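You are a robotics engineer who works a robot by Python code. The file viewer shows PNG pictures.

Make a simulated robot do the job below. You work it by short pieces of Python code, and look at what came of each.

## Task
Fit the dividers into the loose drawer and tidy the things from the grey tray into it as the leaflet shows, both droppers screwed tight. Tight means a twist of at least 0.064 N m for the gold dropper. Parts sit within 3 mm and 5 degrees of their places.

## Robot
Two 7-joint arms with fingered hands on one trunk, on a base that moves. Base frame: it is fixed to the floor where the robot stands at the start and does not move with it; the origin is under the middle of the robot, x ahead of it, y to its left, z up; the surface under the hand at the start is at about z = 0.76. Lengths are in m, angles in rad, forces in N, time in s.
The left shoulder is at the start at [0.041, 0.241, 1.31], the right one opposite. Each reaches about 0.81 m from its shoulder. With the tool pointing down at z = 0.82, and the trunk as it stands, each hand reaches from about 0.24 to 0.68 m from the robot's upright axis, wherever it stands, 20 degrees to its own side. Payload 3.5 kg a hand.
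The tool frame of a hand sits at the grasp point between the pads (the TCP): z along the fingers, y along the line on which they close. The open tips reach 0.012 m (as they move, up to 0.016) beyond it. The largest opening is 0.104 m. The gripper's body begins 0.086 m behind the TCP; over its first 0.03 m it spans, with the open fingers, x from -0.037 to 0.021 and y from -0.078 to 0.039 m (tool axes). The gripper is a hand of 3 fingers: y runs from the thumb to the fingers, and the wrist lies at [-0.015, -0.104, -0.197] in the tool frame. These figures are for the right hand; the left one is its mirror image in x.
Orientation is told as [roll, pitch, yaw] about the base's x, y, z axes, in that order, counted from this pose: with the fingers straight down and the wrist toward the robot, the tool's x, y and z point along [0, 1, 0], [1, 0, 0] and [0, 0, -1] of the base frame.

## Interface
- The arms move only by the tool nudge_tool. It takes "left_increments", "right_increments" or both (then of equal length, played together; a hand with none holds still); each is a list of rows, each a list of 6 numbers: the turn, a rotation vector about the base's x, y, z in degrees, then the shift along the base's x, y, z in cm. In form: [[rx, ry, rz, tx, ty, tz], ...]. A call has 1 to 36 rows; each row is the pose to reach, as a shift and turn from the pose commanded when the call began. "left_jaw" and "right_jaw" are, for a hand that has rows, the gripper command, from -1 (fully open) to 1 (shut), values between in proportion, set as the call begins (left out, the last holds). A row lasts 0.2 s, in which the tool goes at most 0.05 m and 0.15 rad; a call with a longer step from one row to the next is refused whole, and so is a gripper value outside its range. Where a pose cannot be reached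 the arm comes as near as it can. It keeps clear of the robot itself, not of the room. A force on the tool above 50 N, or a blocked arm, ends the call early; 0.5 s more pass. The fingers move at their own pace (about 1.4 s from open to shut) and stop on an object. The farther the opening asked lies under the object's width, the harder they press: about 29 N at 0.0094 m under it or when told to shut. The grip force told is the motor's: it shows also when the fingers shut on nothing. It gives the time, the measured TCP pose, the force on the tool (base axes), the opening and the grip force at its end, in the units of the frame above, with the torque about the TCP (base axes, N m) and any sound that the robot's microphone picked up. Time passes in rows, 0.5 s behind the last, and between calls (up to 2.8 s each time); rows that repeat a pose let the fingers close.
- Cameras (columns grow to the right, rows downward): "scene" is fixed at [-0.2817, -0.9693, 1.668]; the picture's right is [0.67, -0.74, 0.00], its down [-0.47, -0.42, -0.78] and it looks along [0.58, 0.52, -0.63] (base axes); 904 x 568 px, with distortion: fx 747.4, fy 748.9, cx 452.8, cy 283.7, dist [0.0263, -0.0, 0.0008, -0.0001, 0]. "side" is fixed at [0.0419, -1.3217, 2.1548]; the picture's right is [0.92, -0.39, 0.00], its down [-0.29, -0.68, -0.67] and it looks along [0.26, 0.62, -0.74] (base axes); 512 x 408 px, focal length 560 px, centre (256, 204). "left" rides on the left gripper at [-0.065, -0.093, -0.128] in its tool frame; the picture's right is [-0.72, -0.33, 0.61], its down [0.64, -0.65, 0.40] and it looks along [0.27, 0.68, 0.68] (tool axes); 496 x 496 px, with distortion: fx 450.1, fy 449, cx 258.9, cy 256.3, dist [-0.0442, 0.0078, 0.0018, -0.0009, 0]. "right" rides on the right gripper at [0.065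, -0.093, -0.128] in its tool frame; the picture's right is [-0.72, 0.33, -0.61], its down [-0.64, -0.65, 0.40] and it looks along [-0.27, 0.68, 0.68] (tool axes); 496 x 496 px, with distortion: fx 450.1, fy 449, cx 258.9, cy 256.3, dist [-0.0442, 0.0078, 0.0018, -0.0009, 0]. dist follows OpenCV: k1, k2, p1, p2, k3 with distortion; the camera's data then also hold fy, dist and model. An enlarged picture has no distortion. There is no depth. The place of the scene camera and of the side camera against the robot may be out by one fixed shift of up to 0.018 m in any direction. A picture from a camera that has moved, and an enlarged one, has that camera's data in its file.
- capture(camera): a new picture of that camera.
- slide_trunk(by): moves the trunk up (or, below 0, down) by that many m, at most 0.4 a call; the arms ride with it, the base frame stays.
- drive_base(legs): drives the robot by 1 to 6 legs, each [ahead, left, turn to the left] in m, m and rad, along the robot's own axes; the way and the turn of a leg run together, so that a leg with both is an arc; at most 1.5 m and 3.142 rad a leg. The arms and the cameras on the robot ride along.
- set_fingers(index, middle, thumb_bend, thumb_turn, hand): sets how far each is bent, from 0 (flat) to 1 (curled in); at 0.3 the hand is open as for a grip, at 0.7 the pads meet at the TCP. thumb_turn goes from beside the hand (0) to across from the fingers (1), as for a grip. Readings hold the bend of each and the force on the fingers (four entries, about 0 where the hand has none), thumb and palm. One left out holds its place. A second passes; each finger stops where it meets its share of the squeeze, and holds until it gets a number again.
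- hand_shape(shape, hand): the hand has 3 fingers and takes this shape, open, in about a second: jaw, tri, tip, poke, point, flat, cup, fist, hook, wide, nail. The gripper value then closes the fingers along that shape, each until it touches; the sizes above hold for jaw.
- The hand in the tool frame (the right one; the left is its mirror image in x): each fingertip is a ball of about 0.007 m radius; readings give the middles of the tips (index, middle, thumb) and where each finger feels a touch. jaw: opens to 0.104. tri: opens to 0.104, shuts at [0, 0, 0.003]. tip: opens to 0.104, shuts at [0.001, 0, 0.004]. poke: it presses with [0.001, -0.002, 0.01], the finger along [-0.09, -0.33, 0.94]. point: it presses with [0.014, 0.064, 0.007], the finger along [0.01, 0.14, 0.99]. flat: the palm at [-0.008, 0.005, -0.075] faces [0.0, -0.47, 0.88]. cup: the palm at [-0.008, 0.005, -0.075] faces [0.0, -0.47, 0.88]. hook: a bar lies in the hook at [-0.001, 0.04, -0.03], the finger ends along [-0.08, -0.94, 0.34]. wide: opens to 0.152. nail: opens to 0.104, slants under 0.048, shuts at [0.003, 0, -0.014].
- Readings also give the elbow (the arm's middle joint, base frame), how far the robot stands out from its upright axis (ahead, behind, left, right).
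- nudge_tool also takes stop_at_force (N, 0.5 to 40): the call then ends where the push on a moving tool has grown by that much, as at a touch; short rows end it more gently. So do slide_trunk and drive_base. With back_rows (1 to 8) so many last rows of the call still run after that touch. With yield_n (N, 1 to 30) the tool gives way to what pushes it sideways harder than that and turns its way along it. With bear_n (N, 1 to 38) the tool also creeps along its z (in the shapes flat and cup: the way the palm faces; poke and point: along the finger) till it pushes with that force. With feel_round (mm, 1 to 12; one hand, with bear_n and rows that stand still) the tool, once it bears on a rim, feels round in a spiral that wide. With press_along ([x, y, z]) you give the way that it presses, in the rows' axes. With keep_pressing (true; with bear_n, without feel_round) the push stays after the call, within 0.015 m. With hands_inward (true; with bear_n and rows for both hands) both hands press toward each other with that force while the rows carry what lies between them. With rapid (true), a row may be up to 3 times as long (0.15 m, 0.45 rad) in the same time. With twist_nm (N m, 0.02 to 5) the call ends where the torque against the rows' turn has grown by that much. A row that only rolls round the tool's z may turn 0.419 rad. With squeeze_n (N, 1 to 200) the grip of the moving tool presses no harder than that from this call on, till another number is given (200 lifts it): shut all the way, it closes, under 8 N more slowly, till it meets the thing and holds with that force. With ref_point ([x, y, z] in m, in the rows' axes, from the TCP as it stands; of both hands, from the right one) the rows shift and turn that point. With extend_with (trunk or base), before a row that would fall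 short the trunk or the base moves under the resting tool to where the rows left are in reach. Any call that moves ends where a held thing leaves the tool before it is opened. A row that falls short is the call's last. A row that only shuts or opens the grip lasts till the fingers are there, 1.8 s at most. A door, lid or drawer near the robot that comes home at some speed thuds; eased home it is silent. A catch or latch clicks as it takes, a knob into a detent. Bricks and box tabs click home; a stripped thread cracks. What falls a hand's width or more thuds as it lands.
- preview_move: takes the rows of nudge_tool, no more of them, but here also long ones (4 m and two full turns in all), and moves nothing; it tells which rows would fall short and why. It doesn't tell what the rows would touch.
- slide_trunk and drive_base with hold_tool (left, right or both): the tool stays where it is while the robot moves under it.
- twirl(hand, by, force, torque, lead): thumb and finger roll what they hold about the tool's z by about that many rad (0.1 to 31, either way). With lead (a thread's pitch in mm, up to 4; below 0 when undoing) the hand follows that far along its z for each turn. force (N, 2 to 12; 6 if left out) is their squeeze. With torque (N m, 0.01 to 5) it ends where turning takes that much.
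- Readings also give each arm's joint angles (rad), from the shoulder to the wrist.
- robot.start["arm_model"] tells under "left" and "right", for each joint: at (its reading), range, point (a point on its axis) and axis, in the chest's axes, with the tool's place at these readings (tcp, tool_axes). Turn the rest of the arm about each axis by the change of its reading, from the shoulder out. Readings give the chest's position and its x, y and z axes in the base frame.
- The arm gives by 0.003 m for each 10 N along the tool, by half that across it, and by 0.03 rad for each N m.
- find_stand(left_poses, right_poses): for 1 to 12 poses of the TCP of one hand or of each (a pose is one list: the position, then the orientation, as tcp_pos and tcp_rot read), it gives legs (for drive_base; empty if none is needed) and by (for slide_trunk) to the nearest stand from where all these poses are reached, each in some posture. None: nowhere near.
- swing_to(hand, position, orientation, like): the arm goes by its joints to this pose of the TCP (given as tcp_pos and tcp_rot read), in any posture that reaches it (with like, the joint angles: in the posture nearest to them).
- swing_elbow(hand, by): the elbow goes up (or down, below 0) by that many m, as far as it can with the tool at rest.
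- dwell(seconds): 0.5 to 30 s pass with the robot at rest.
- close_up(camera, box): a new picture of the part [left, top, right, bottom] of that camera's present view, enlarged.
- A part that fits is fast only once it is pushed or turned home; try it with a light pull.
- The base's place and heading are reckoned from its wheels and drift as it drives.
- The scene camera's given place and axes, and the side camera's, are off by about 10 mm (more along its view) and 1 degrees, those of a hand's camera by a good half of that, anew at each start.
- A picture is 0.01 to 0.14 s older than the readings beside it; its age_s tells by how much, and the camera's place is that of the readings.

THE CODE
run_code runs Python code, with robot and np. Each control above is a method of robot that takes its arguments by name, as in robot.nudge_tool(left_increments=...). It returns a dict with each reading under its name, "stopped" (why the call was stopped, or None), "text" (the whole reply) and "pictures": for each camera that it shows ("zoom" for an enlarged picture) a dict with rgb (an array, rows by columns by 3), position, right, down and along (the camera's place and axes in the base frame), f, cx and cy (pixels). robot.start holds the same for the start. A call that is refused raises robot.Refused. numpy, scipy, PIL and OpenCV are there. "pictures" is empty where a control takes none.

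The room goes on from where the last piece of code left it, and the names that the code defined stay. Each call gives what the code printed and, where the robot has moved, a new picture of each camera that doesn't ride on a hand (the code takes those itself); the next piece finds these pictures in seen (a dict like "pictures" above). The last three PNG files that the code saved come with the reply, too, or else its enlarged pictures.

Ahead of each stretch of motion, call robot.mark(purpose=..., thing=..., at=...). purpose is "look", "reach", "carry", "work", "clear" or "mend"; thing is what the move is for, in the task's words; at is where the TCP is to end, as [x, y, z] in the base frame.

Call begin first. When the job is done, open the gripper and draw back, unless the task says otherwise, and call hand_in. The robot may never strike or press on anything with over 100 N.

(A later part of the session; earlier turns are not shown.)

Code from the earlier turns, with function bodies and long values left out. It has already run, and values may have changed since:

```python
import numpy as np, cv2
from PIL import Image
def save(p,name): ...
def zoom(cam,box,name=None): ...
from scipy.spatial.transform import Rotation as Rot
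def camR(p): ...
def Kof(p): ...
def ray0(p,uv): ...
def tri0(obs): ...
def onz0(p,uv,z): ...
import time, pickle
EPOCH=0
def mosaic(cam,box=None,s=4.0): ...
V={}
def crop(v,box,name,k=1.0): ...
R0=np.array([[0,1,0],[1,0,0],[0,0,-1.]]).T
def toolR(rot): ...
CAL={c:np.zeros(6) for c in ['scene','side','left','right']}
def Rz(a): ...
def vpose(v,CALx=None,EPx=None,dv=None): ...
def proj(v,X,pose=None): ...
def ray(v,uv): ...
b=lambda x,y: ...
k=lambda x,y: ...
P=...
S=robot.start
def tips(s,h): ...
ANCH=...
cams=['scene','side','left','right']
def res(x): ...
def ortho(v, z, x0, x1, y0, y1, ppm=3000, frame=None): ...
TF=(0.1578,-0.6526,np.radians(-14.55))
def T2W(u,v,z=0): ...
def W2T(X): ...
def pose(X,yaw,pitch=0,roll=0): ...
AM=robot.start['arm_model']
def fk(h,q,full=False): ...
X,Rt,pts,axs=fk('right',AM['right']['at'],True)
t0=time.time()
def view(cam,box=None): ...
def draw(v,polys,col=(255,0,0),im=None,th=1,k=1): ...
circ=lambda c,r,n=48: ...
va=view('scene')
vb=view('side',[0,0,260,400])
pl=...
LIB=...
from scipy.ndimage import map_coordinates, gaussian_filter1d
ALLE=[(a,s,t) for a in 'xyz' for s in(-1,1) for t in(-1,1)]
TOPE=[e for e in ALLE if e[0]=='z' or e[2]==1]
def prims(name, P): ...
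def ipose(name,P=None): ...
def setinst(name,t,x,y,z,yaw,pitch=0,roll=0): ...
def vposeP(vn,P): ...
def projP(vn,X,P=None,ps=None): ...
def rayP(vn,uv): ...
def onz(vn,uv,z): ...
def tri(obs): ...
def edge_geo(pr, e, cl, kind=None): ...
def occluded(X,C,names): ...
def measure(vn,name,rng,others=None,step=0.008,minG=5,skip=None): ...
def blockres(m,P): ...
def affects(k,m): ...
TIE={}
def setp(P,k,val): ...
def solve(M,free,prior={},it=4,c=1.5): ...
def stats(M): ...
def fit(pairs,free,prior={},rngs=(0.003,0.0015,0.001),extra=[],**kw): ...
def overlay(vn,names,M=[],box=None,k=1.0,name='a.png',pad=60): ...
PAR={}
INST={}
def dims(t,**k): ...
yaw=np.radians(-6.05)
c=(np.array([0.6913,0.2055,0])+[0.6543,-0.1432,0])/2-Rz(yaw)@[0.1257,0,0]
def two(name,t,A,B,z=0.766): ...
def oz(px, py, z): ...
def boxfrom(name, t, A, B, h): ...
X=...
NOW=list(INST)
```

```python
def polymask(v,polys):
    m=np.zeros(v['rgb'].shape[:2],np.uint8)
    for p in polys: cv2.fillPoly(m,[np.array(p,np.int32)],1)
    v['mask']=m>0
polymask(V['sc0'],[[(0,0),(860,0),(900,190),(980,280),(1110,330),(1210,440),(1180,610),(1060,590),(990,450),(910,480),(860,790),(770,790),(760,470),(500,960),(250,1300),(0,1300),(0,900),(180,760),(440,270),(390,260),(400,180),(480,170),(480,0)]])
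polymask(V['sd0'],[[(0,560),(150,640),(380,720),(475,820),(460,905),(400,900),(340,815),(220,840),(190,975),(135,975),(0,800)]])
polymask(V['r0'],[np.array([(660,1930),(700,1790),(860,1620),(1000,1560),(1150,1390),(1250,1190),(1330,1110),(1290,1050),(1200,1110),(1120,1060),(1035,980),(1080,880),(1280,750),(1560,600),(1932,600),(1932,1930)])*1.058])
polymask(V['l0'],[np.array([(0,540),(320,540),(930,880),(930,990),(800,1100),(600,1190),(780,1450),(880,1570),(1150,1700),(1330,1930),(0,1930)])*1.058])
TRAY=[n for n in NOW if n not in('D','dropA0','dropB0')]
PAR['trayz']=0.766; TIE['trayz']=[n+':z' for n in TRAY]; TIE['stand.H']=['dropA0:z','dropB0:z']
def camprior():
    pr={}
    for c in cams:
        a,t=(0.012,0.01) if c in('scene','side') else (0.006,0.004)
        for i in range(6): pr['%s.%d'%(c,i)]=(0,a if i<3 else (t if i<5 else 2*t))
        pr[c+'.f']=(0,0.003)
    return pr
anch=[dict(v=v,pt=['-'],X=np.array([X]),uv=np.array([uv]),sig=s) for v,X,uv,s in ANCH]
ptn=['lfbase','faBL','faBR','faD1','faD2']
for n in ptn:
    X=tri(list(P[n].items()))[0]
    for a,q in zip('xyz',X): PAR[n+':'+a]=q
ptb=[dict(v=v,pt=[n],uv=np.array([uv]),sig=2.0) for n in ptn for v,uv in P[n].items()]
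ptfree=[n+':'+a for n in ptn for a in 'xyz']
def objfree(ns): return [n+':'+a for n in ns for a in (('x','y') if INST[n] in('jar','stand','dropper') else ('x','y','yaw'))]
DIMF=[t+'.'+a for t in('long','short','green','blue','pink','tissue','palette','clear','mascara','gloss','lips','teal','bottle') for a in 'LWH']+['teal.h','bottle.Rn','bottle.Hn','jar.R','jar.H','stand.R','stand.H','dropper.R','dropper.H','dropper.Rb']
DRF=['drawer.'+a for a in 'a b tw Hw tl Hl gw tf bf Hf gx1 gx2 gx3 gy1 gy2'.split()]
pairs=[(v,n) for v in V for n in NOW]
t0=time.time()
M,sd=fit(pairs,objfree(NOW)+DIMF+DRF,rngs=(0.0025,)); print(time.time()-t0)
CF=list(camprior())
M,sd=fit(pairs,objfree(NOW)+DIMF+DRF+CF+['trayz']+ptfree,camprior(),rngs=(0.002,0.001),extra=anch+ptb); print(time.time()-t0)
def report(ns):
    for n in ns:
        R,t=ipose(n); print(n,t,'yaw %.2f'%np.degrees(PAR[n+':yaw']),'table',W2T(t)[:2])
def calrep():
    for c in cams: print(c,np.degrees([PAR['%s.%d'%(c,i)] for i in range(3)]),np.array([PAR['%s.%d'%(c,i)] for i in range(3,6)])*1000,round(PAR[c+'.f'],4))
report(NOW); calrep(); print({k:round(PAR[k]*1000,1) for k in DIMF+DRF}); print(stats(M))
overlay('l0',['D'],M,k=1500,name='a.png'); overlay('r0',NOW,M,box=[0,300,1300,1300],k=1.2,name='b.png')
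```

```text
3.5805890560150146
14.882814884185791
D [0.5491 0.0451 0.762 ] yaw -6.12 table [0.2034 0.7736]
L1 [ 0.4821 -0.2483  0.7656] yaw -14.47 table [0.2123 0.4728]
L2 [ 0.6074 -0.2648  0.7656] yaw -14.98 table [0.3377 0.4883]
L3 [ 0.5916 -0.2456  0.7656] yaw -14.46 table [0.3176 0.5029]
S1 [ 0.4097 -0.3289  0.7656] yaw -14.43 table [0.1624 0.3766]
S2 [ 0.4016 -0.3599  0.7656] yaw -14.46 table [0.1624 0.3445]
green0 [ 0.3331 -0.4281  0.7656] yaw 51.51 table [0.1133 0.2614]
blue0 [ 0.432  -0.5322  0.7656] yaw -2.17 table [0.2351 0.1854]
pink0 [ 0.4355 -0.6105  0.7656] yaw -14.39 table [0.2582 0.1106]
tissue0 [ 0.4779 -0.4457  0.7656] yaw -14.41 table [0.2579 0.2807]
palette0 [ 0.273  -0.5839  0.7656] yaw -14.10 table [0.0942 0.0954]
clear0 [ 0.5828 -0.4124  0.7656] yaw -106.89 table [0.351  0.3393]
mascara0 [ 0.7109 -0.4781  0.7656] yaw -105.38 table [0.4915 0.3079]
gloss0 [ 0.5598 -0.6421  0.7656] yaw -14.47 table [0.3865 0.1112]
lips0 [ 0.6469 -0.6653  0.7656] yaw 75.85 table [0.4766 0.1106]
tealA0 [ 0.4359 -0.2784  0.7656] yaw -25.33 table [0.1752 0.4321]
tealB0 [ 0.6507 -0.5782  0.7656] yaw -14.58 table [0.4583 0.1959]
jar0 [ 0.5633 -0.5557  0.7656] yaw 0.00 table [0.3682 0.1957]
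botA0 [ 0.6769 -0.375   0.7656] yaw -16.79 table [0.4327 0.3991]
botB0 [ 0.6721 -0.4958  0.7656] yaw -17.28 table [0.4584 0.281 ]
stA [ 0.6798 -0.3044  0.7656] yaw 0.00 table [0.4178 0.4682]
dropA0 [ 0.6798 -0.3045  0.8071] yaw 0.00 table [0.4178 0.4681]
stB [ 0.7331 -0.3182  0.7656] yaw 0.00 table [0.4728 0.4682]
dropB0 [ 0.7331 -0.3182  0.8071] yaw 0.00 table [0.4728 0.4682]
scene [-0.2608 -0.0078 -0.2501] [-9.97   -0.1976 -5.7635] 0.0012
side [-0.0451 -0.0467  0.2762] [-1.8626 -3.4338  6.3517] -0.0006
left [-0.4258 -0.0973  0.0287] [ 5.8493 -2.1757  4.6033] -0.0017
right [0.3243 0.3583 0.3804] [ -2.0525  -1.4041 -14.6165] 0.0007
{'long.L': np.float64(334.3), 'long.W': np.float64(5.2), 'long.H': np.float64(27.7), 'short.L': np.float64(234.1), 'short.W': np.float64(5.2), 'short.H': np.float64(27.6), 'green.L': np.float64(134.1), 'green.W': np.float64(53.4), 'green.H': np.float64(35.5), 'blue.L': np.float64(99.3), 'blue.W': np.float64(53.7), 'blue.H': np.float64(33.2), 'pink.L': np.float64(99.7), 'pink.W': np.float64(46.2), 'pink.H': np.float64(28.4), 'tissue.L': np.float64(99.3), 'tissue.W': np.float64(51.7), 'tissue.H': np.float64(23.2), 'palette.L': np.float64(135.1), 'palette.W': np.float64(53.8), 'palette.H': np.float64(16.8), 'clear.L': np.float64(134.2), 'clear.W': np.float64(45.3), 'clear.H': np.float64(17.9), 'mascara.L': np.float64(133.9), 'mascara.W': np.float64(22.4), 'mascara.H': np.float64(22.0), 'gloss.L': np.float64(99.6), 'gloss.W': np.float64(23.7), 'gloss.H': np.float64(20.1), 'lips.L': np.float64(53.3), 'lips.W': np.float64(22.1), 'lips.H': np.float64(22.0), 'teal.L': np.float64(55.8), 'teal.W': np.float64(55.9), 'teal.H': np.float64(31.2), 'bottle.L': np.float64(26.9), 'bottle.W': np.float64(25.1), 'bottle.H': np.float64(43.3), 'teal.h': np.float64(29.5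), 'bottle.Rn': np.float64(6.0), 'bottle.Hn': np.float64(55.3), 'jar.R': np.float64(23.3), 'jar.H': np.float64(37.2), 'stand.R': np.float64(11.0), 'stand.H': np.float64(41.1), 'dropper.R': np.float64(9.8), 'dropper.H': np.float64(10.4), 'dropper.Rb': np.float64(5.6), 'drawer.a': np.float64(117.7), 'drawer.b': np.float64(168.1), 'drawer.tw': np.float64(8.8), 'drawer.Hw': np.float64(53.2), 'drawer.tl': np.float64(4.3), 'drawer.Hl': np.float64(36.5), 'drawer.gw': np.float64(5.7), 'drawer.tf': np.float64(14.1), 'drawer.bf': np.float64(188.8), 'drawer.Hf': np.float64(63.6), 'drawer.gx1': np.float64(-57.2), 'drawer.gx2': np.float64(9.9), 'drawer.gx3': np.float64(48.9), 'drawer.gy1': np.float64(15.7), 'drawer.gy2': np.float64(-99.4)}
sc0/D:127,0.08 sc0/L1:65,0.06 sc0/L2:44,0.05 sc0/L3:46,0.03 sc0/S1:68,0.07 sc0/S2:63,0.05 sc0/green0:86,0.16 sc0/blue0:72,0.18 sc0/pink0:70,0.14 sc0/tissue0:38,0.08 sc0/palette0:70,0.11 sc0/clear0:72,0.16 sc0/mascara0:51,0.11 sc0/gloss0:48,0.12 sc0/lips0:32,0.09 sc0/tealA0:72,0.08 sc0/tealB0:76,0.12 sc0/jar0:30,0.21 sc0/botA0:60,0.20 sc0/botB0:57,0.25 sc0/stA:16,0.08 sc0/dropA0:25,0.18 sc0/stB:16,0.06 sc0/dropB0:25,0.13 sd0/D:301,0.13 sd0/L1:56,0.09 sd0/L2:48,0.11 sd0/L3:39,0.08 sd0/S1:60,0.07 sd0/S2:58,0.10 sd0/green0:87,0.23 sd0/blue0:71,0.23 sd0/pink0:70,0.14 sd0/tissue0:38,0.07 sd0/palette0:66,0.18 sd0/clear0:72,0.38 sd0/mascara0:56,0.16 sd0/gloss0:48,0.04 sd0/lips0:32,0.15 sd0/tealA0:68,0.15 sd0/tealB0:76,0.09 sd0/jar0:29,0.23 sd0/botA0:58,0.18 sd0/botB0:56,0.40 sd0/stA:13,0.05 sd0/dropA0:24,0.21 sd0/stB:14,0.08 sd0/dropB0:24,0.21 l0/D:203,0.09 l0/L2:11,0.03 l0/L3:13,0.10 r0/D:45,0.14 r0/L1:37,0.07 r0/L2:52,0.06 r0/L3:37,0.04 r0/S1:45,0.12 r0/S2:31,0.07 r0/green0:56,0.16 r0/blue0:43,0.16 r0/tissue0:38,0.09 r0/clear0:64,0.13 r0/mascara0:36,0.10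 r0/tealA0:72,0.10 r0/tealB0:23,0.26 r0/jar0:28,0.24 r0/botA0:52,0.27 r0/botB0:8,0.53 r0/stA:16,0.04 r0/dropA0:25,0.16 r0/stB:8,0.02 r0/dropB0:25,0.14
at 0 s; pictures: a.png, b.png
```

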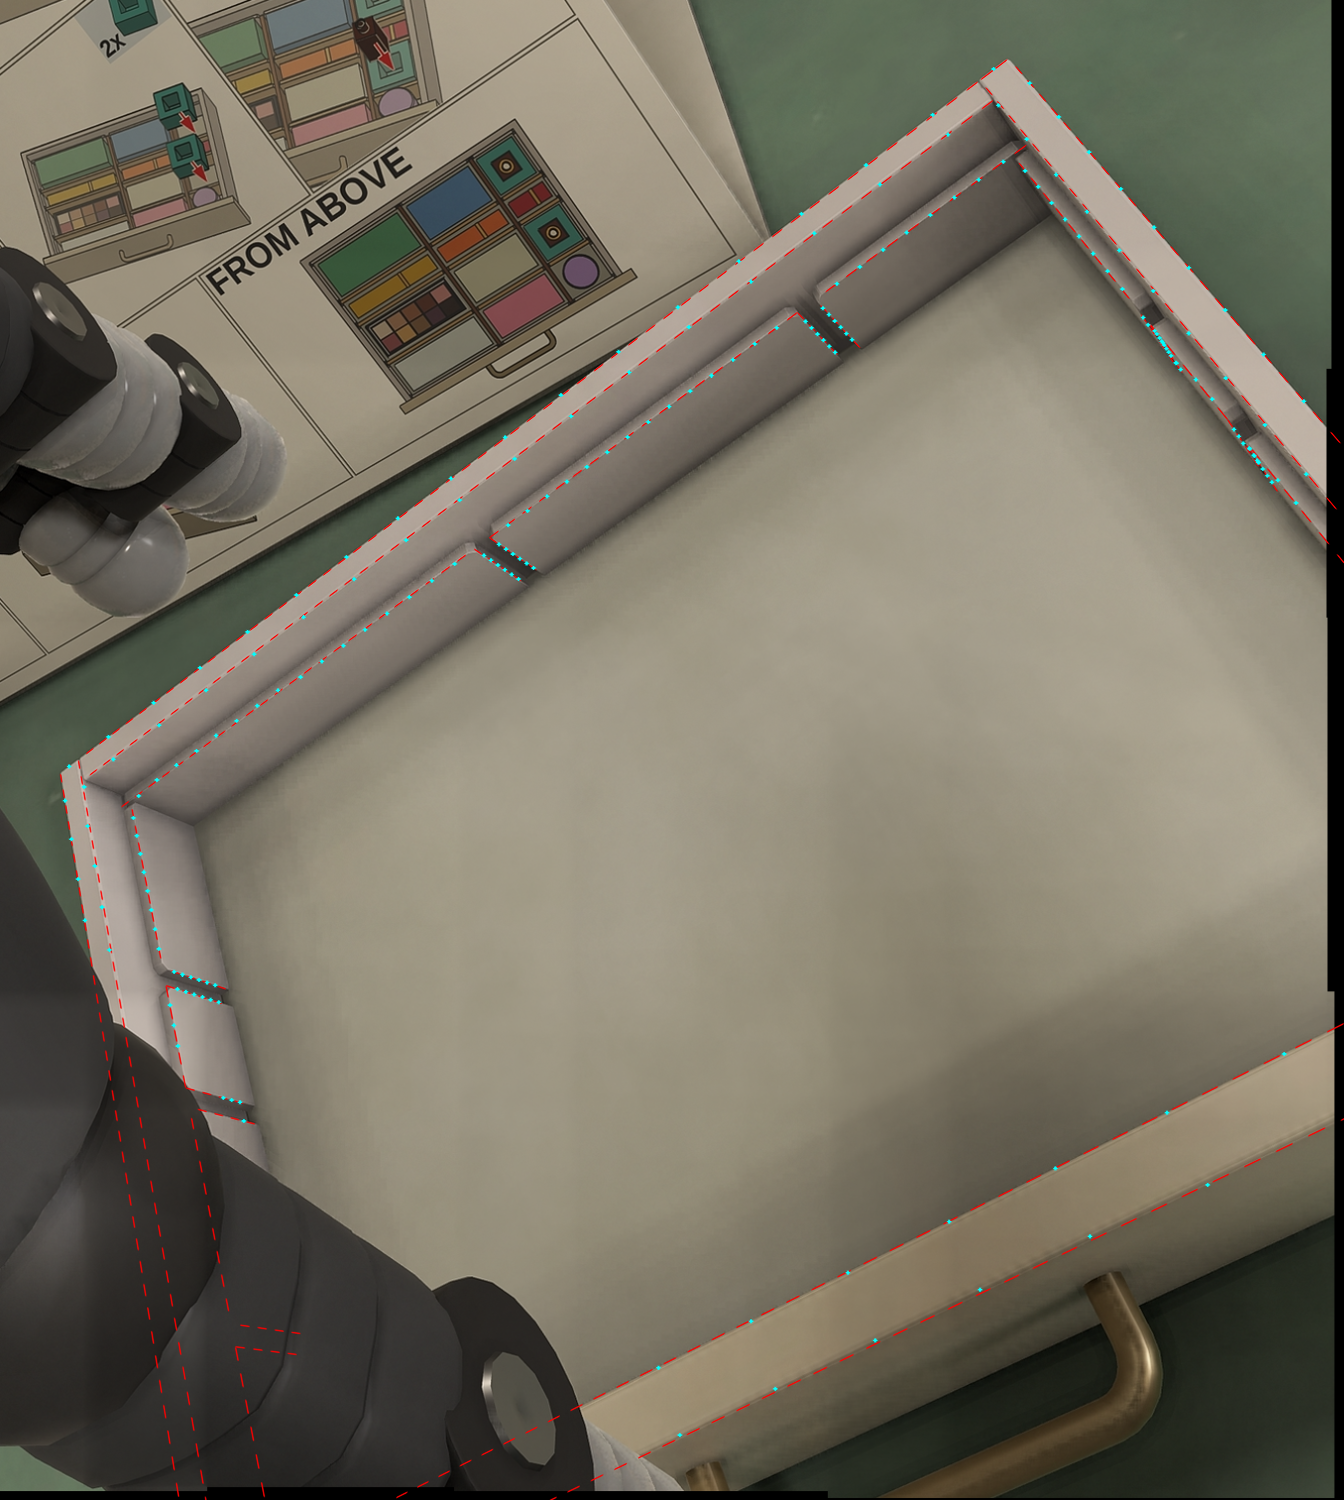

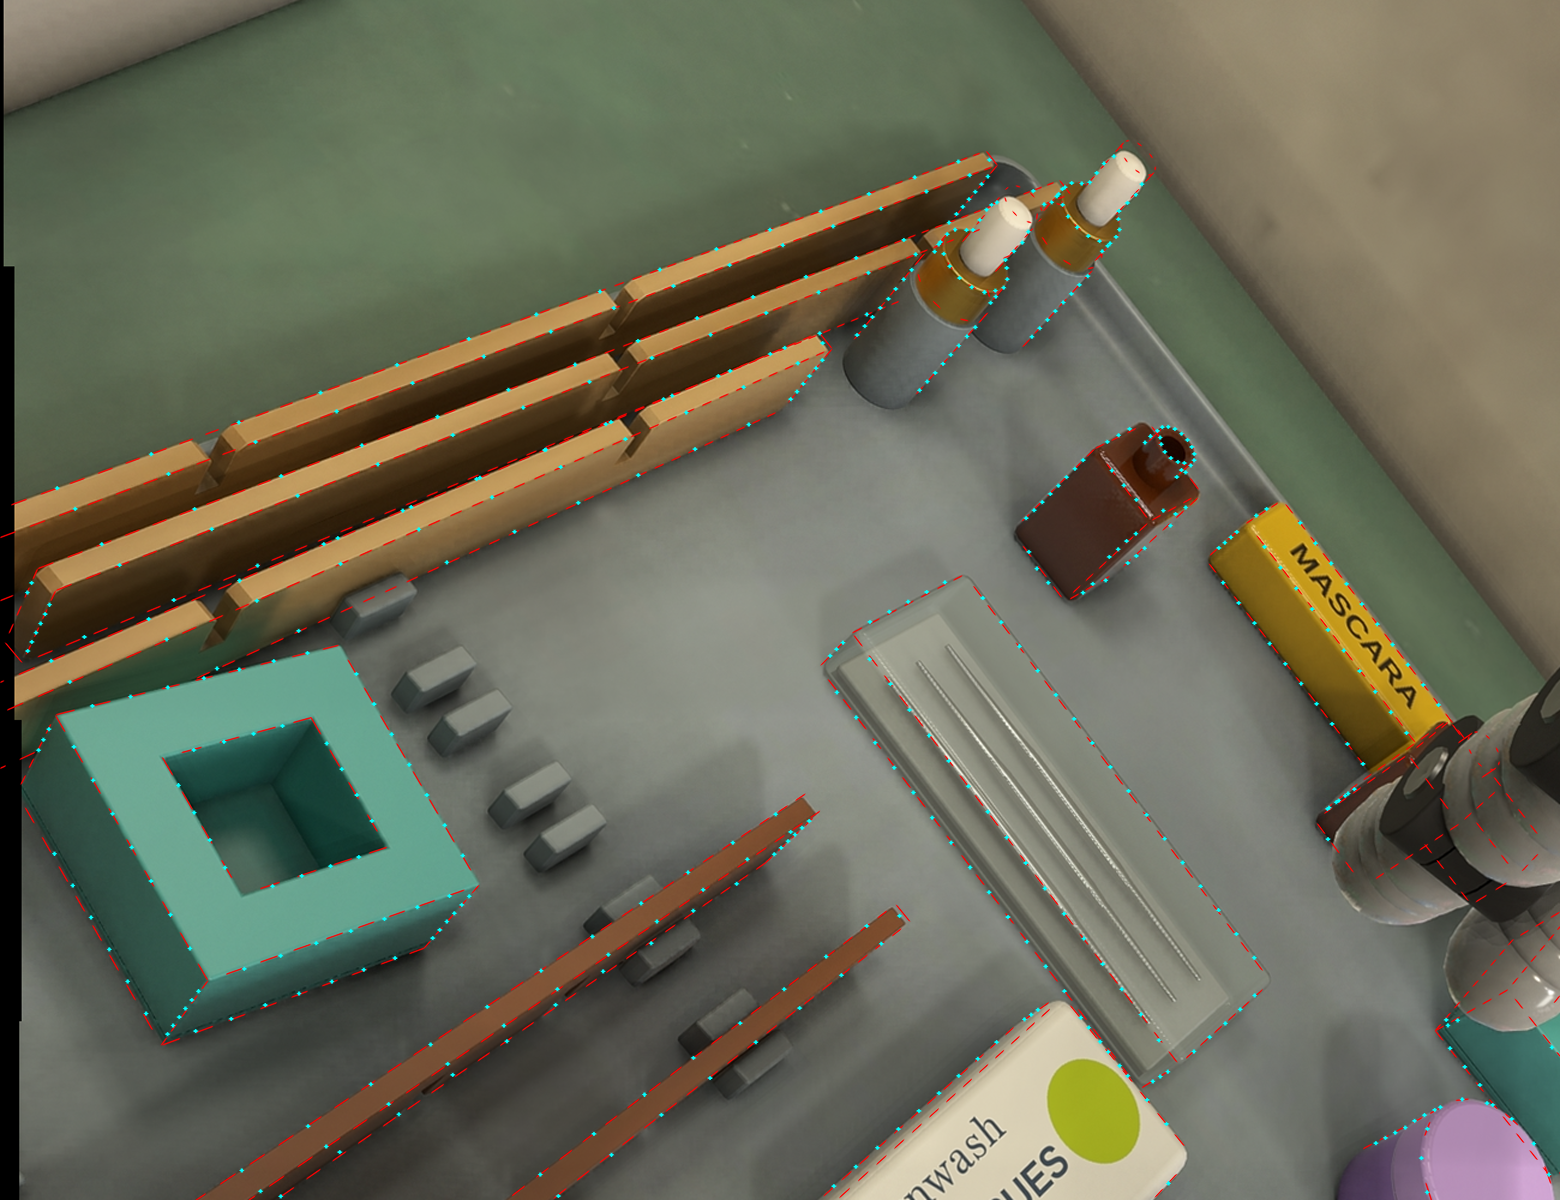

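```python
def chest_of(s): return np.array(s['chest position']),np.array(s['chest axes']).T
def chest_guess(by,base=(0.0045,-0.0028,0.003)):
    pit=0.0586+(-by)*0.75; Q=Rz(base[2]); return Q@np.array([0.27*np.sin(pit),0.003,1.3125+by])+[base[0],base[1],0],Q@Rot.from_euler('y',pit).as_matrix()
def ik(h,X,R,q0,ch,it=60,bias=0.0):
    c,C=ch; Xc=C.T@(np.array(X)-c); Rc=C.T@R; q=np.array(q0,float); rg=np.array(AM[h]['range'])
    for _ in range(it):
        x,r,p,a=fk(h,q,True); e=np.r_[Xc-x,0.3*Rot.from_matrix(Rc@r.T).as_rotvec()]
        if np.linalg.norm(e)<2e-5: break
        J=np.r_[np.cross(a,x-p).T,0.3*a.T]; act=np.ones(7)
        for _2 in range(3):
            Ja=J*act; dq=Ja.T@np.linalg.solve(Ja@Ja.T+2e-4*np.eye(6),e)
            bad=((q<=rg[:,0]+1e-6)&(dq<0))|((q>=rg[:,1]-1e-6)&(dq>0))
            if not bad.any(): break
            act[bad]=0
        q=np.clip(q+dq*min(1,0.4/(np.abs(dq).max()+1e-9)),rg[:,0],rg[:,1])
    return q,np.linalg.norm(e),C@p[3]+c
def YR(yaw,pitch=0,roll=0): return toolR(np.radians([roll,pitch,yaw]))
def sols(h,X,R,ch,n=25):
    rs=np.random.RandomState(0); rg=np.array(AM[h]['range']); o=[]
    for i in range(n):
        q0=np.array([0.6,0.7,0,1.4,0,-0.8,0])+rs.uniform(-1,1,7)*[1,0.9,1.5,0.8,1.8,1,2.5]
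        q,e,el=ik(h,X,R,np.clip(q0,rg[:,0],rg[:,1]),ch)
        if e<1e-3: o.append((np.minimum(q-rg[:,0],rg[:,1]-q).min(),q,el))
    return sorted(o,key=lambda a:-a[0])
def D2W(x,y,z): R,t=ipose('D'); X=R@[x,y,0]+t; X[2]=z; return X
for by in(-0.2,-0.27):
  ch=chest_guess(by); print('by',by,ch[0])
  for n,(X,y) in {'L1pick':(T2W(0.125,0.473,0.79),75.5),'L1place':(D2W(-0.057,0.086,0.795),-6),'L2pick':(T2W(0.338,0.488,0.79),75),'L3pick-105':(T2W(0.155,0.5,0.79),-104.5),'L3 174':(D2W(-0.057,-0.045,0.795),174),'S':(T2W(0.2,0.36,0.79),75),'Splace':(D2W(0.03,0.016,0.795),84),'green':(T2W(0.113,0.261,0.8),141.5)}.items():
    o=sols('right',X,YR(y),ch,14); print(n,len(o),*([round(o[0][0],2),np.round(o[0][1],2),np.round(o[0][2],2)] if o else []))
crop(V['sc0'],[600,780,1060,1280],'a.png',2)
```

```text
by -0.2 [0.0604 0.0004 1.1125]
L1pick 12 0.42 [ 0.39  0.79 -0.21  2.09  1.32 -1.47 -0.71] [ 0.15 -0.45  0.9 ]
L1place 9 0.0 [ 0.9  -0.4  -0.93  1.27 -0.24 -1.67  1.05] [ 0.26 -0.1   0.91]
L2pick 11 0.6 [ 1.2   0.56 -0.71  0.93  1.48 -1.41 -1.2 ] [ 0.32 -0.38  0.98]
L3pick-105 0
L3 174 7 0.1 [ 1.53 -0.3  -1.4   0.3   1.7  -1.9  -2.39] [ 0.35 -0.12  1.04]
S 12 0.78 [ 0.63  1.19 -0.52  1.68  1.79 -1.23 -1.12] [ 0.16 -0.51  1.  ]
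Splace 11 0.46 [ 1.58  0.06 -1.63  0.85 -1.19  0.9   2.28] [ 0.38 -0.23  1.05]
green 11 0.38 [-0.77  1.93  0.4   1.66  2.27 -1.4  -2.4 ] [ 0.19 -0.52  1.15]
by -0.27 [0.0742 0.0004 1.0425]
L1pick 12 0.29 [ 2.02  1.33 -1.97  2.22 -1.32  0.8   2.55] [ 0.19 -0.53  1.04]
L1place 9 0.0 [ 1.09 -0.4  -0.95  1.4  -0.11 -1.88  1.07] [ 0.3  -0.1   0.87]
L2pick 13 0.86 [ 1.8   0.8  -1.7   1.14 -0.93  1.1   1.99] [ 0.33 -0.44  1.03]
L3pick-105 0
L3 174 5 0.0 [ 1.61 -0.12 -1.24  0.76  1.72 -2.   -2.06] [ 0.39 -0.18  0.98]
S 12 0.65 [ 0.65  1.25 -0.32  1.81  1.84 -1.36 -0.99] [ 0.16 -0.52  0.95]
Splace 11 0.49 [ 1.61  0.13 -1.32  1.07 -1.5   1.11  2.51] [ 0.39 -0.25  0.98]
green 10 0.44 [-0.29  1.87  0.19  1.78  2.28 -1.57 -2.3 ] [ 0.17 -0.53  1.1 ]
at 0 s; pictures: a.png
```

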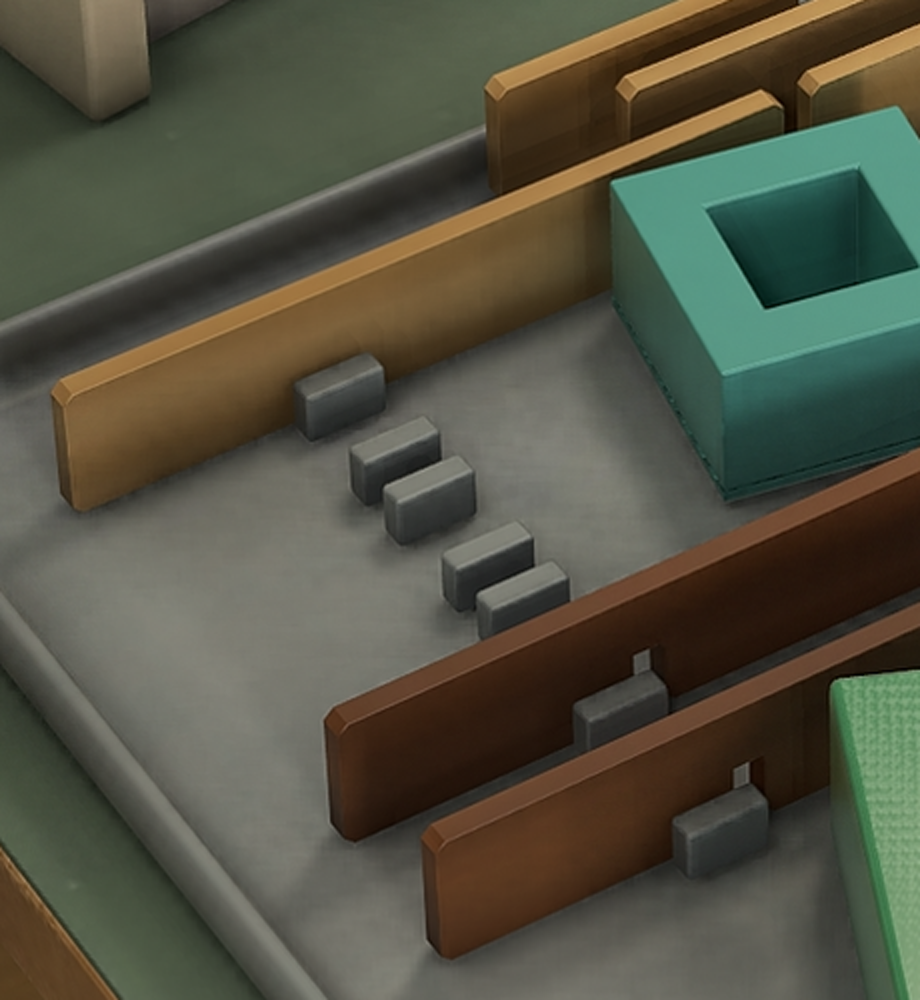

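```python
def simpath(h,q,ch,wps,n=8):
    rg=np.array(AM[h]['range']); out=[]
    for (X0,y0),(X1,y1) in zip(wps[:-1],wps[1:]):
        mm=9;ez=9;ee=0
        for s in np.linspace(0,1,n+1)[1:]:
            q,e,el=ik(h,np.array(X0)+s*(np.array(X1)-X0),YR(y0+s*(y1-y0)),q,ch,it=25); mm=min(mm,np.minimum(q-rg[:,0],rg[:,1]-q).min()); ez=min(ez,el[2]); ee=max(ee,e)
        out.append('%.2f/%.2f%s'%(mm,ez,'!%d'%(ee*1000) if ee>1e-3 else ''))
    return out,q
PH1={'L1pick':(T2W(0.125,0.473,0.79),75.5),'L1place':(D2W(0.049,0.086,0.795),-6),'L3end':(T2W(0.159,0.503,0.79),75.5),'L3drag':(T2W(0.065,0.503,0.79),75.5),'L3place':(D2W(-0.057,-0.06,0.795),174),'L2pick':(T2W(0.338,0.488,0.79),75),'L2place':(D2W(0.01,0,0.795),-6),'S':(T2W(0.2,0.36,0.79),75),'Splace':(D2W(0.03,0.016,0.795),84)}
for hd in(20,30):
  for by in(-0.1,-0.17):
    ch=chest_guess(by,(0.0045,-0.0028,np.radians(hd))); s=''
    for n,(X,y) in PH1.items():
        o=[a for a in sols('right',X,YR(y),ch,12) if a[2][2]>0.92]; s+=' %s %s'%(n,'%.2f'%o[0][0] if o else '--')
    print(hd,by,s)
    X,Rr=fk('right',S['right_joint angles']); X=ch[1]@X+ch[0]
    print('   ',simpath('right',np.array(S['right_joint angles']),ch,[(X,hd)]+list(PH1.values()))[0])
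print('rim',[W2T(onz('l0',k(*uv),z)) for uv,z in(((1812,125),0.777),((1900,235),0.777),((1822,120),0.777))])
print(tri([('sc0',(528,978)),('sd0',(187,938))]))
Image.fromarray(ortho(dict(V['sd0']),0.777,0,0.2,0.42,0.55,5000,TF)).save('a.png')
crop(V['l0'],[1850,0,2044,330],'b.png',3)
```

```text
20 -0.1  L1pick 0.48 L1place 0.52 L3end 0.59 L3drag 0.29 L3place 0.26 L2pick 0.96 L2place 0.54 S 0.73 Splace 0.82
    ['0.04/1.06', '0.24/0.93', '0.38/0.93', '0.29/1.08', '0.16/1.01', '0.22/1.04', '0.51/0.95', '0.03/0.95', '0.48/1.02']
20 -0.17  L1pick 0.28 L1place 0.48 L3end 0.39 L3drag 0.07 L3place 0.12 L2pick 0.81 L2place 0.33 S 0.67 Splace 0.75
    ['0.01/0.99', '0.23/0.89', '0.33/0.89', '0.07/1.18', '0.00/1.16!50', '0.00/1.15!26', '0.00/1.17!175', '0.00/1.18!126', '0.44/1.00']
30 -0.1  L1pick 0.43 L1place 0.59 L3end 0.52 L3drag 0.24 L3place 0.36 L2pick 0.88 L2place 0.47 S 0.56 Splace 1.08
    ['0.03/1.06', '0.35/0.92', '0.33/0.93', '0.13/1.11', '0.18/1.02', '0.25/1.03', '0.44/0.95', '0.01/0.95', '0.15/1.01']
30 -0.17  L1pick 0.24 L1place 0.38 L3end 0.32 L3drag 0.03 L3place 0.23 L2pick 0.82 L2place 0.27 S 0.49 Splace 0.88
    ['0.00/0.99', '0.14/0.90', '0.04/0.90', '0.00/1.07', '0.00/1.07', '0.03/1.13', '0.00/1.10!3', '0.07/1.17', '0.29/1.06']
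rim [array([0.5009, 0.5124, 0.777 ]), array([0.4382, 0.5131, 0.777 ]), array([0.5001, 0.5096, 0.777 ])]
(array([ 0.3029, -0.1731,  0.7826]), [0.4, 0.4])
at 0 s; pictures: a.png, b.png
```

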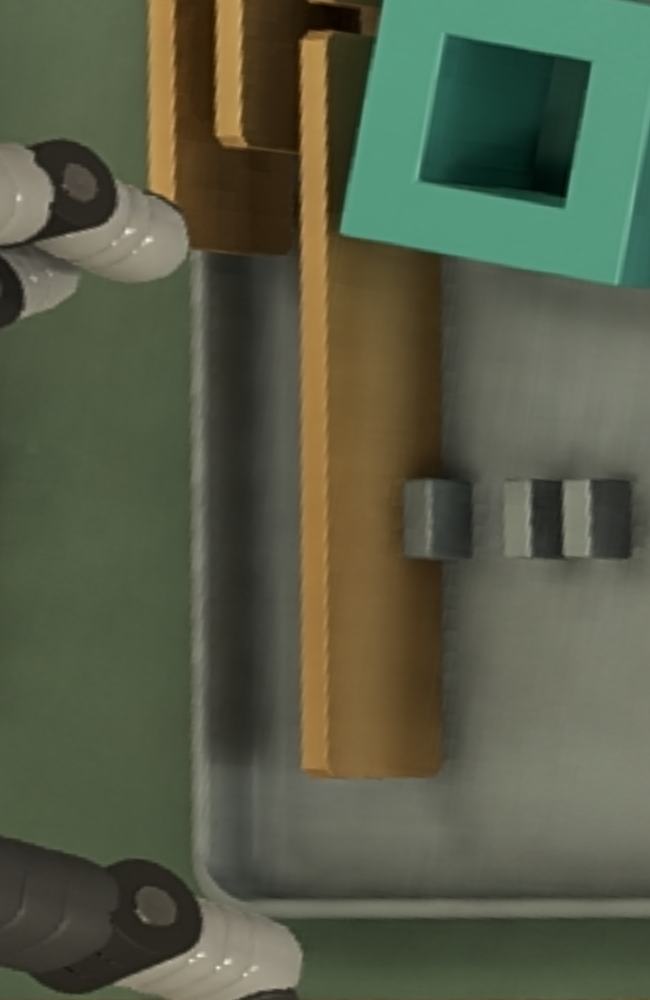

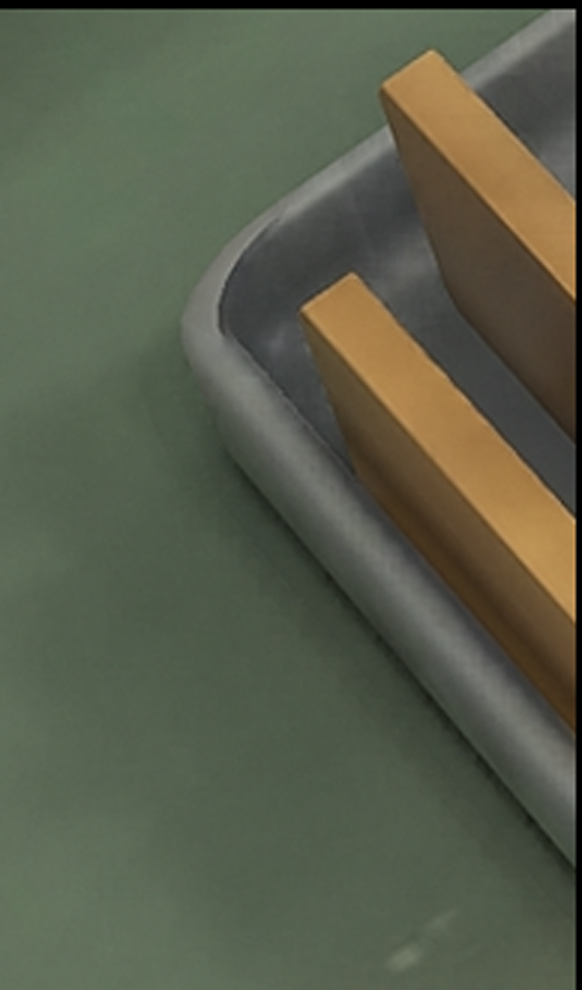

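```python
ch=chest_guess(-0.1,(0.0045,-0.0028,np.radians(22)))
Rt0=toolR(S['left_tcp_rot']); Rc0,tc0,_=vposeP('l0',PAR); CL_R=Rt0.T@Rc0; CL_t=Rt0.T@(tc0-S['left_tcp_pos'])
ptsD=np.array([D2W(x,y,0.8) for x in(-0.06,0.01,0.05,0.115) for y in(-0.168,-0.1,0,0.1,0.168)])
best=[]
for x in(0.28,0.33,0.38):
 for y in(0.27,0.32):
  for z in(0.96,1.02):
   for yaw in(-20,-35,-50,-65):
    for pit in(0,-12,-24):
     R=YR(yaw,pit); uv=projP('l0',ptsD,ps=(R@CL_R,np.array([x,y,z])+R@CL_t,V['l0']['f']))
     ok=(uv>30).all(1)&(uv<2010).all(1); ii=np.clip(uv.astype(int),0,2040); ok&=~V['l0']['mask'][ii[:,1],ii[:,0]]
     best.append((ok.sum(),x,y,z,yaw,pit))
best.sort(key=lambda a:-a[0])
rg=np.array(AM['left']['range'])
for n,x,y,z,yaw,pit in best[:14]:
    q=np.array(S['left_joint angles']); X0=ch[1]@fk('left',q)[0]+ch[0]
    for s in np.linspace(0,1,8)[1:]: q,e,el=ik('left',X0+s*(np.array([x,y,z])-X0),YR(22+s*(yaw-22),s*pit),q,ch)
    w=ch[1]@fk('left',q,True)[2][5]+ch[0]
    print(n,x,y,z,yaw,pit,round(e,4),np.round(q,2),'elbow',W2T(el).round(2),'wrist',W2T(w).round(2))
```

```text
20 0.28 0.27 0.96 -35 -24 0.0 [ 0.09  1.01 -0.24  2.44  1.17 -0.77 -0.19] elbow [-0.55  1.03  1.04] wrist [-0.27  1.    1.1 ]
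20 0.28 0.27 1.02 -35 -12 0.0 [ 0.45  0.43 -0.03  2.5   1.12 -1.77 -0.11] elbow [-0.4   0.99  0.96] wrist [-0.24  0.99  1.19]
20 0.28 0.32 0.96 -35 -24 0.0 [-0.01  1.07 -0.07  2.32  1.46 -0.75 -0.45] elbow [-0.56  1.04  1.06] wrist [-0.29  1.05  1.1 ]
20 0.28 0.32 0.96 -50 -24 0.0 [ 0.18  0.99 -0.13  2.15  1.75 -1.01 -0.82] elbow [-0.53  1.04  1.04] wrist [-0.26  1.09  1.1 ]
20 0.28 0.32 1.02 -35 -12 0.0 [ 0.42  0.54  0.1   2.39  1.26 -1.72 -0.22] elbow [-0.42  1.01  0.97] wrist [-0.25  1.04  1.19]
20 0.28 0.32 1.02 -50 -12 0.0 [ 0.5   0.57  0.05  2.24  1.45 -1.74 -0.44] elbow [-0.42  1.02  0.98] wrist [-0.23  1.07  1.19]
20 0.28 0.32 1.02 -50 -24 0.0 [ 0.3   0.77  0.08  2.21  1.67 -1.36 -0.6 ] elbow [-0.49  1.03  1.  ] wrist [-0.26  1.09  1.16]
20 0.33 0.27 1.02 -35 -12 0.0 [ 0.57  0.39 -0.15  2.32  1.05 -1.73 -0.14] elbow [-0.36  0.99  0.97] wrist [-0.19  1.    1.19]
20 0.33 0.27 1.02 -50 -12 0.0 [ 0.64  0.42 -0.16  2.18  1.27 -1.73 -0.36] elbow [-0.36  1.01  0.98] wrist [-0.17  1.03  1.19]
20 0.33 0.27 1.02 -50 -24 0.0 [ 0.5   0.61 -0.16  2.19  1.45 -1.37 -0.47] elbow [-0.42  1.02  0.99] wrist [-0.2   1.05  1.16]
20 0.33 0.32 0.96 -50 -24 0.0 [ 0.41  0.82 -0.25  2.    1.65 -1.13 -0.78] elbow [-0.47  1.04  1.01] wrist [-0.21  1.1   1.1 ]
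20 0.33 0.32 1.02 -50 -12 0.0 [ 0.64  0.51 -0.08  2.07  1.36 -1.73 -0.48] elbow [-0.37  1.03  0.99] wrist [-0.19  1.08  1.19]
20 0.33 0.32 1.02 -50 -24 0.0 [ 0.5   0.67 -0.07  2.06  1.58 -1.4  -0.61] elbow [-0.43  1.03  1.  ] wrist [-0.21  1.1   1.16]
20 0.38 0.27 0.96 -50 -12 0.0 [ 0.65  0.48 -0.36  1.95  1.22 -1.47 -0.52] elbow [-0.36  1.02  0.99] wrist [-0.12  1.04  1.13]
at 0 s; pictures: none, as the robot has not moved
```

```python
LIB2=r'''
def ep(): return np.array([PAR['ep%d.%d'%(EPOCH,i)] for i in range(3)])
def tcp(h='right',s=None):
    s=s or S; e=ep(); Q=Rz(e[2]); return Q@np.array(s[h+'_tcp_pos'])+[e[0],e[1],0],Q@toolR(s[h+'_tcp_rot'])
def p6(h='right',ref=None):
    X,R=tcp(h); r,p,y=np.degrees(Rot.from_matrix(R@R0.T).as_euler('xyz')); ref=YAW[h] if ref is None else ref
    return np.r_[X,ref+(y-ref+180)%360-180,p,r]
YAW={'right':0.,'left':0.}
def upd(r,show=True,h='right'):
    global S
    S=r
    for q in YAW: YAW[q]=p6(q)[3]
    LOG.append({k:v for k,v in r.items() if k not in('pictures',)})
    if show:
        p=p6(h); print('t=%.1f'%r['t'],h,p[:3],np.round(p[3:],2),'w=%.1f'%(r[h+'_grip_width']*1000),'gf',r[h+'_grasp_force'],'F',r[h+'_wrist_force'],'M',r[h+'_moment'],'elb',r[h+'_elbow'],'stop:',r['stopped'])
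        ex=[l for l in r['text'].split('\n') if l.split(':')[0] not in robot.start and l.strip()]
        if ex: print('  |',' | '.join(ex))
    return r
def W6(X,yaw,pitch=0,roll=0): return np.r_[X,yaw,pitch,roll]
def dense(p0,wps,blend):
    P=[np.array(p0,float)]+[np.array(w,float) for w in wps]; out=[P[0]]; seg=[0]
    for i in range(1,len(P)):
        if i<len(P)-1:
            bl=blend[i-1] if np.ndim(blend) else blend
            l1,l2=np.linalg.norm((P[i]-P[i-1])[:3])+1e-9,np.linalg.norm((P[i+1]-P[i])[:3])+1e-9
            a=P[i]+(P[i-1]-P[i])*min(0.5,bl/l1); b=P[i]+(P[i+1]-P[i])*min(0.5,bl/l2); st=out[-1]
            for s in np.linspace(0,1,120)[1:]: out.append(st+(a-st)*s); seg.append(i-1)
            for s in np.linspace(0,1,60)[1:]: out.append((1-s)**2*a+2*s*(1-s)*P[i]+s*s*b); seg.append(i-1 if s<0.5 else i)
        else:
            st=out[-1]
            for s in np.linspace(0,1,120)[1:]: out.append(st+(P[i]-st)*s); seg.append(i-1)
    return np.array(out),np.array(seg)
def plan(h,wps,v=0.04,w=0.125,blend=0.04,acc=0.3,n=None):
    D,seg=dense(p6(h),wps,blend); vv=np.array(v if np.ndim(v) else [v]*len(wps))[seg[1:]]
    d=np.diff(D,axis=0); ds=np.maximum(np.maximum(np.linalg.norm(d[:,:3],axis=1)/0.04,np.radians(np.linalg.norm(d[:,3:],axis=1))/0.125),1e-9)
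    lim=ds/np.maximum(np.maximum(np.linalg.norm(d[:,:3],axis=1)/vv,np.radians(np.linalg.norm(d[:,3:],axis=1))/w),1e-9)
    u=np.r_[0,np.minimum(lim[:-1],lim[1:]),0]
    for i in range(len(ds)): u[i+1]=min(u[i+1],np.sqrt(u[i]**2+2*acc*ds[i]))
    for i in range(len(ds)-1,-1,-1): u[i]=min(u[i],np.sqrt(u[i+1]**2+2*acc*ds[i]))
    T=np.r_[0,np.cumsum(2*ds/np.maximum(u[:-1]+u[1:],1e-9))]; n=n or max(1,int(np.ceil(T[-1])))
    return np.array([np.interp(np.linspace(0,T[-1],n+1)[1:],T,D[:,j]) for j in range(6)]).T
def torows(h,Pp):
    X0,Rs=tcp(h); Q=Rz(ep()[2]); rows=[]; pv=np.zeros(3)
    for p in Pp:
        rv=Rot.from_matrix(Q.T@YR(*p[3:])@Rs.T@Q).as_rotvec(); a=np.linalg.norm(rv)
        if a>1:
            alt=rv*(a-2*np.pi)/a
            if np.linalg.norm(alt-pv)<np.linalg.norm(rv-pv): rv=alt
        pv=rv; rows.append([float(x) for x in np.r_[np.degrees(rv),Q.T@(p[:3]-X0)*100]])
    return rows
def jawof(w): return float(np.clip(1-2*w/0.104,-1,1))
def prev(wps,h='right',**kw):
    rows=torows(h,plan(h,wps,**kw)); r=robot.preview_move(**{h+'_increments':rows[:36] if len(rows)<=36 else rows[1::2]}); print(len(rows),'rows:',r['text'].replace('\n',' | ')); return r
def go(wps,h='right',width=None,v=0.04,w=0.125,blend=0.04,acc=0.3,hold=0,show=True,**kw):
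    Pp=plan(h,wps,v,w,blend,acc)
    if hold: Pp=np.r_[Pp,[Pp[-1]]*hold]
    assert len(Pp)<=36,len(Pp)
    if width is not None: kw[h+'_jaw']=jawof(width)
    return upd(robot.nudge_tool(**{h+'_increments':torows(h,Pp)},**kw),show,h)
def grip(width,h='right',n=1,**kw): return upd(robot.nudge_tool(**{h+'_increments':[[0]*6]*n,h+'_jaw':jawof(width)},**kw),True,h)
def mark(purpose,thing,X):
    e=ep(); robot.mark(purpose=purpose,thing=thing,at=[float(a) for a in Rz(e[2]).T@(np.array(X[:3])-[e[0],e[1],0])])
def newepoch():
    global EPOCH
    e=ep(); EPOCH+=1
    for i in range(3): PAR['ep%d.%d'%(EPOCH,i)]=e[i]
'''
open('lib2.py','w').write(LIB2); exec(LIB2); LOG=[]
mark('reach','long divider',T2W(0.125,0.473,0.787))
r=robot.drive_base(legs=[[0,0,float(np.radians(22))]]); newepoch(); upd(r); print(r['text'])
```

```text
t=1.6 right [ 0.4255 -0.2476  1.0414] [22.06 -0.06 -0.  ] w=103.8 gf 0.1 F [-0.4, 0.1, 0.4] M [-0.01, 0.0, 0.02] elb [0.1277, -0.4709, 1.1584] stop: None
t: 1.6
left_tcp_pos: [0.3824, 0.1459, 1.0552]
left_tcp_rot: [0.001, -0.001, 0.383]
left_wrist_force: [0.4, -0.3, 0.1]
left_moment: [0.02, -0.02, 0.0]
left_grip_width: 0.1038
left_grasp_force: 0.0
left_shape: jaw
left_bend: [0.3, 0.3, 0.3, 0.97]
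left_finger forces: [0.1, 0.0, 0.1, 0.1, 0.0, 0.0]
left_fingertips: [[-0.0059, 0.0582, 0.0023], [0.0111, 0.0594, 0.0039], [0.0, -0.0591, 0.0017]]
left_joint angles: [0.564, -0.124, -0.801, 2.023, -0.204, -2.005, 0.703]
left_elbow: [0.1183, 0.2453, 1.0599]
right_tcp_pos: [0.4255, -0.2476, 1.0414]
right_tcp_rot: [0.0, -0.001, 0.385]
right_wrist_force: [-0.4, 0.1, 0.4]
right_moment: [-0.01, 0.0, 0.02]
right_grip_width: 0.1038
right_grasp_force: 0.1
right_shape: jaw
right_bend: [0.3, 0.3, 0.3, 0.97]
right_finger forces: [0.0, 0.0, 0.1, 0.1, 0.1, 0.0]
right_fingertips: [[0.0057, 0.0584, 0.0023], [-0.0116, 0.0588, 0.0038], [0.0003, -0.059, 0.0022]]
right_joint angles: [-0.635, 0.873, 0.698, 2.501, 0.906, -1.309, 0.389]
right_elbow: [0.1277, -0.4709, 1.1584]
trunk travel left (down, up): [-0.406, 0.348]
robot x, y, heading: [-0.0007, -0.0048, 0.382]
stands out: [0.486, 0.24, 0.299, 0.558]
chest position: [0.0193, 0.0068, 1.3115]
chest axes: [[0.9263, 0.3722, -0.0585], [-0.3728, 0.9279, 0.0001], [0.0543, 0.0217, 0.9983]]
at 2 s; pictures: scene, side
```

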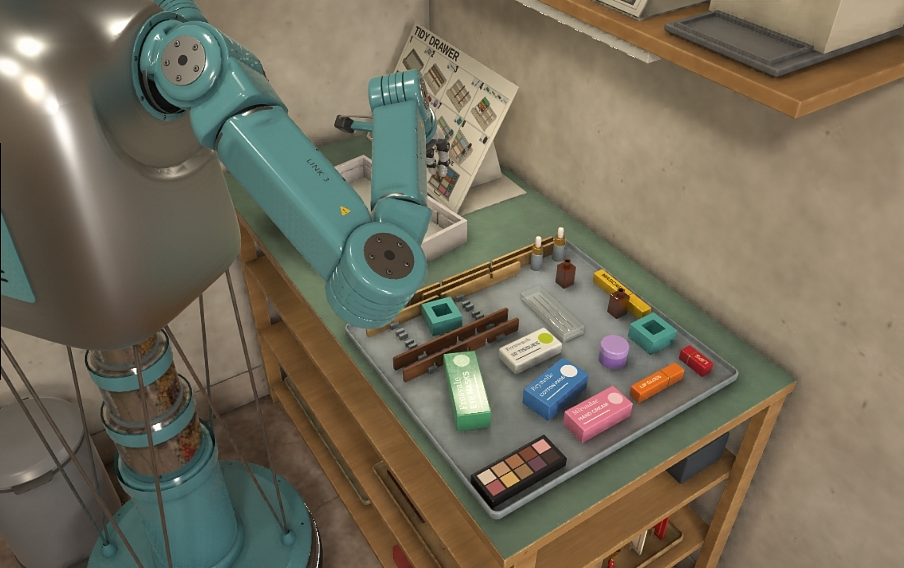

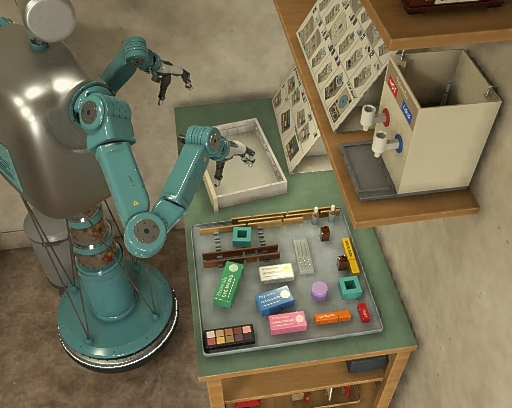

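```python
def handmask(v,h,s,ps):
    # rough outline of hand h (readings s) in view v
    X,R=tcp(h,s); m=np.zeros(v['rgb'].shape[:2],np.uint8); sx=1 if h=='right' else -1
    ft=np.array(s[h+'_fingertips']); base=np.array([[0.012*sx,0.022,-0.075],[-0.014*sx,0.022,-0.075],[-0.003*sx,-0.045,-0.085]])
    ch=[]
    for i in range(3):
        o=np.array([0,0.012 if i<2 else -0.006,0])*(1+(0.059-abs(ft[i][1]))/0.08)
        ch.append([(ft[i],0.0095),(ft[i]*0.6+base[i]*0.4+o,0.014),(ft[i]*0.3+base[i]*0.7+o,0.016),(base[i],0.02)])
    ch.append([(np.array([0,0.012,-0.088]),0.024),(np.array([-0.008*sx,-0.05,-0.125]),0.028)])
    if v['cam']!=h:
        c,C=chest_of(s); e=ep(); pts=fk(h,s[h+'_joint angles'],True)[2]@C.T+c; pts=pts@Rz(e[2]).T+[e[0],e[1],0]; L=(pts-X)@R
        ch.append([(np.array([-0.008*sx,-0.05,-0.125]),0.045),(L[5],0.06),(L[3],0.07),(L[1],0.075)]); ch.append([(np.array([0.065*sx,-0.093,-0.128]),0.025),(np.array([0,-0.08,-0.15]),0.02)])
    for c in ch:
        for (a,ra),(b_,rb) in zip(c[:-1],c[1:]):
            for t in np.linspace(0,1,14):
                Pw=X+R@(a+t*(b_-a)); Y=(Pw-ps[1])@ps[0]
                if Y[2]>0.02: cv2.circle(m,(int(v['cx']+ps[2]*Y[0]/Y[2]),int(v['cy']+ps[2]*Y[1]/Y[2])),int(ps[2]*(ra+t*(rb-ra))/Y[2]*np.linalg.norm(Y)/Y[2]),1,-1)
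    return m>0
def snap(cam,name,box=None,s=2.0,grp=None):
    v=mosaic(cam,box,s); v['insts']=list(NOW); v['S']={k:x for k,x in S.items() if k!='pictures'}; V[name]=v
    if cam in('left','right'):
        v['grp']=grp or name
        for i in range(6): PAR.setdefault('dv%s.%d'%(v['grp'],i),0.)
    ps=vposeP(name,PAR); v['mask']=handmask(v,'right',S,ps)|handmask(v,'left',S,ps)|~cv2.erode(v['valid'].astype(np.uint8),np.ones((9,9),np.uint8)).astype(bool); del v['valid']
    return v
def dvprior(vs,a=0.0012,t=0.0004):
    return {'dv%s.%d'%(V[v]['grp'],i):(0,a if i<3 else t) for v in vs if 'grp' in V[v] for i in range(6)}
def showmask(vn,name='a.png'):
    im=V[vn]['rgb'].copy(); im[V[vn]['mask'],0]=np.minimum(255,im[V[vn]['mask'],0].astype(int)+70); Image.fromarray(im).save(name)
snap('right','r1',s=2.5)
overlay('r1',NOW,box=[0,0,1300,1300],k=900,name='a.png')
L1g=T2W(0.125,0.4728,0.787)
prev([W6(L1g+[0,0,0.165],75.5)])
prev([W6([0.30,0.25,1.10],-30,-12)],h='left')
```

```text
11 rows: every row is in reach | right fingertips at the last pose, as now bent (base frame): [[0.407, -0.169, 0.949], [0.424, -0.172, 0.948], [0.384, -0.284, 0.95]]
11 rows: every row is in reach | left fingertips at the last pose, as now bent (base frame): [[0.347, 0.216, 1.109], [0.357, 0.23, 1.108], [0.251, 0.278, 1.086]]
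at 2 s; pictures: scene, side, a.png
```

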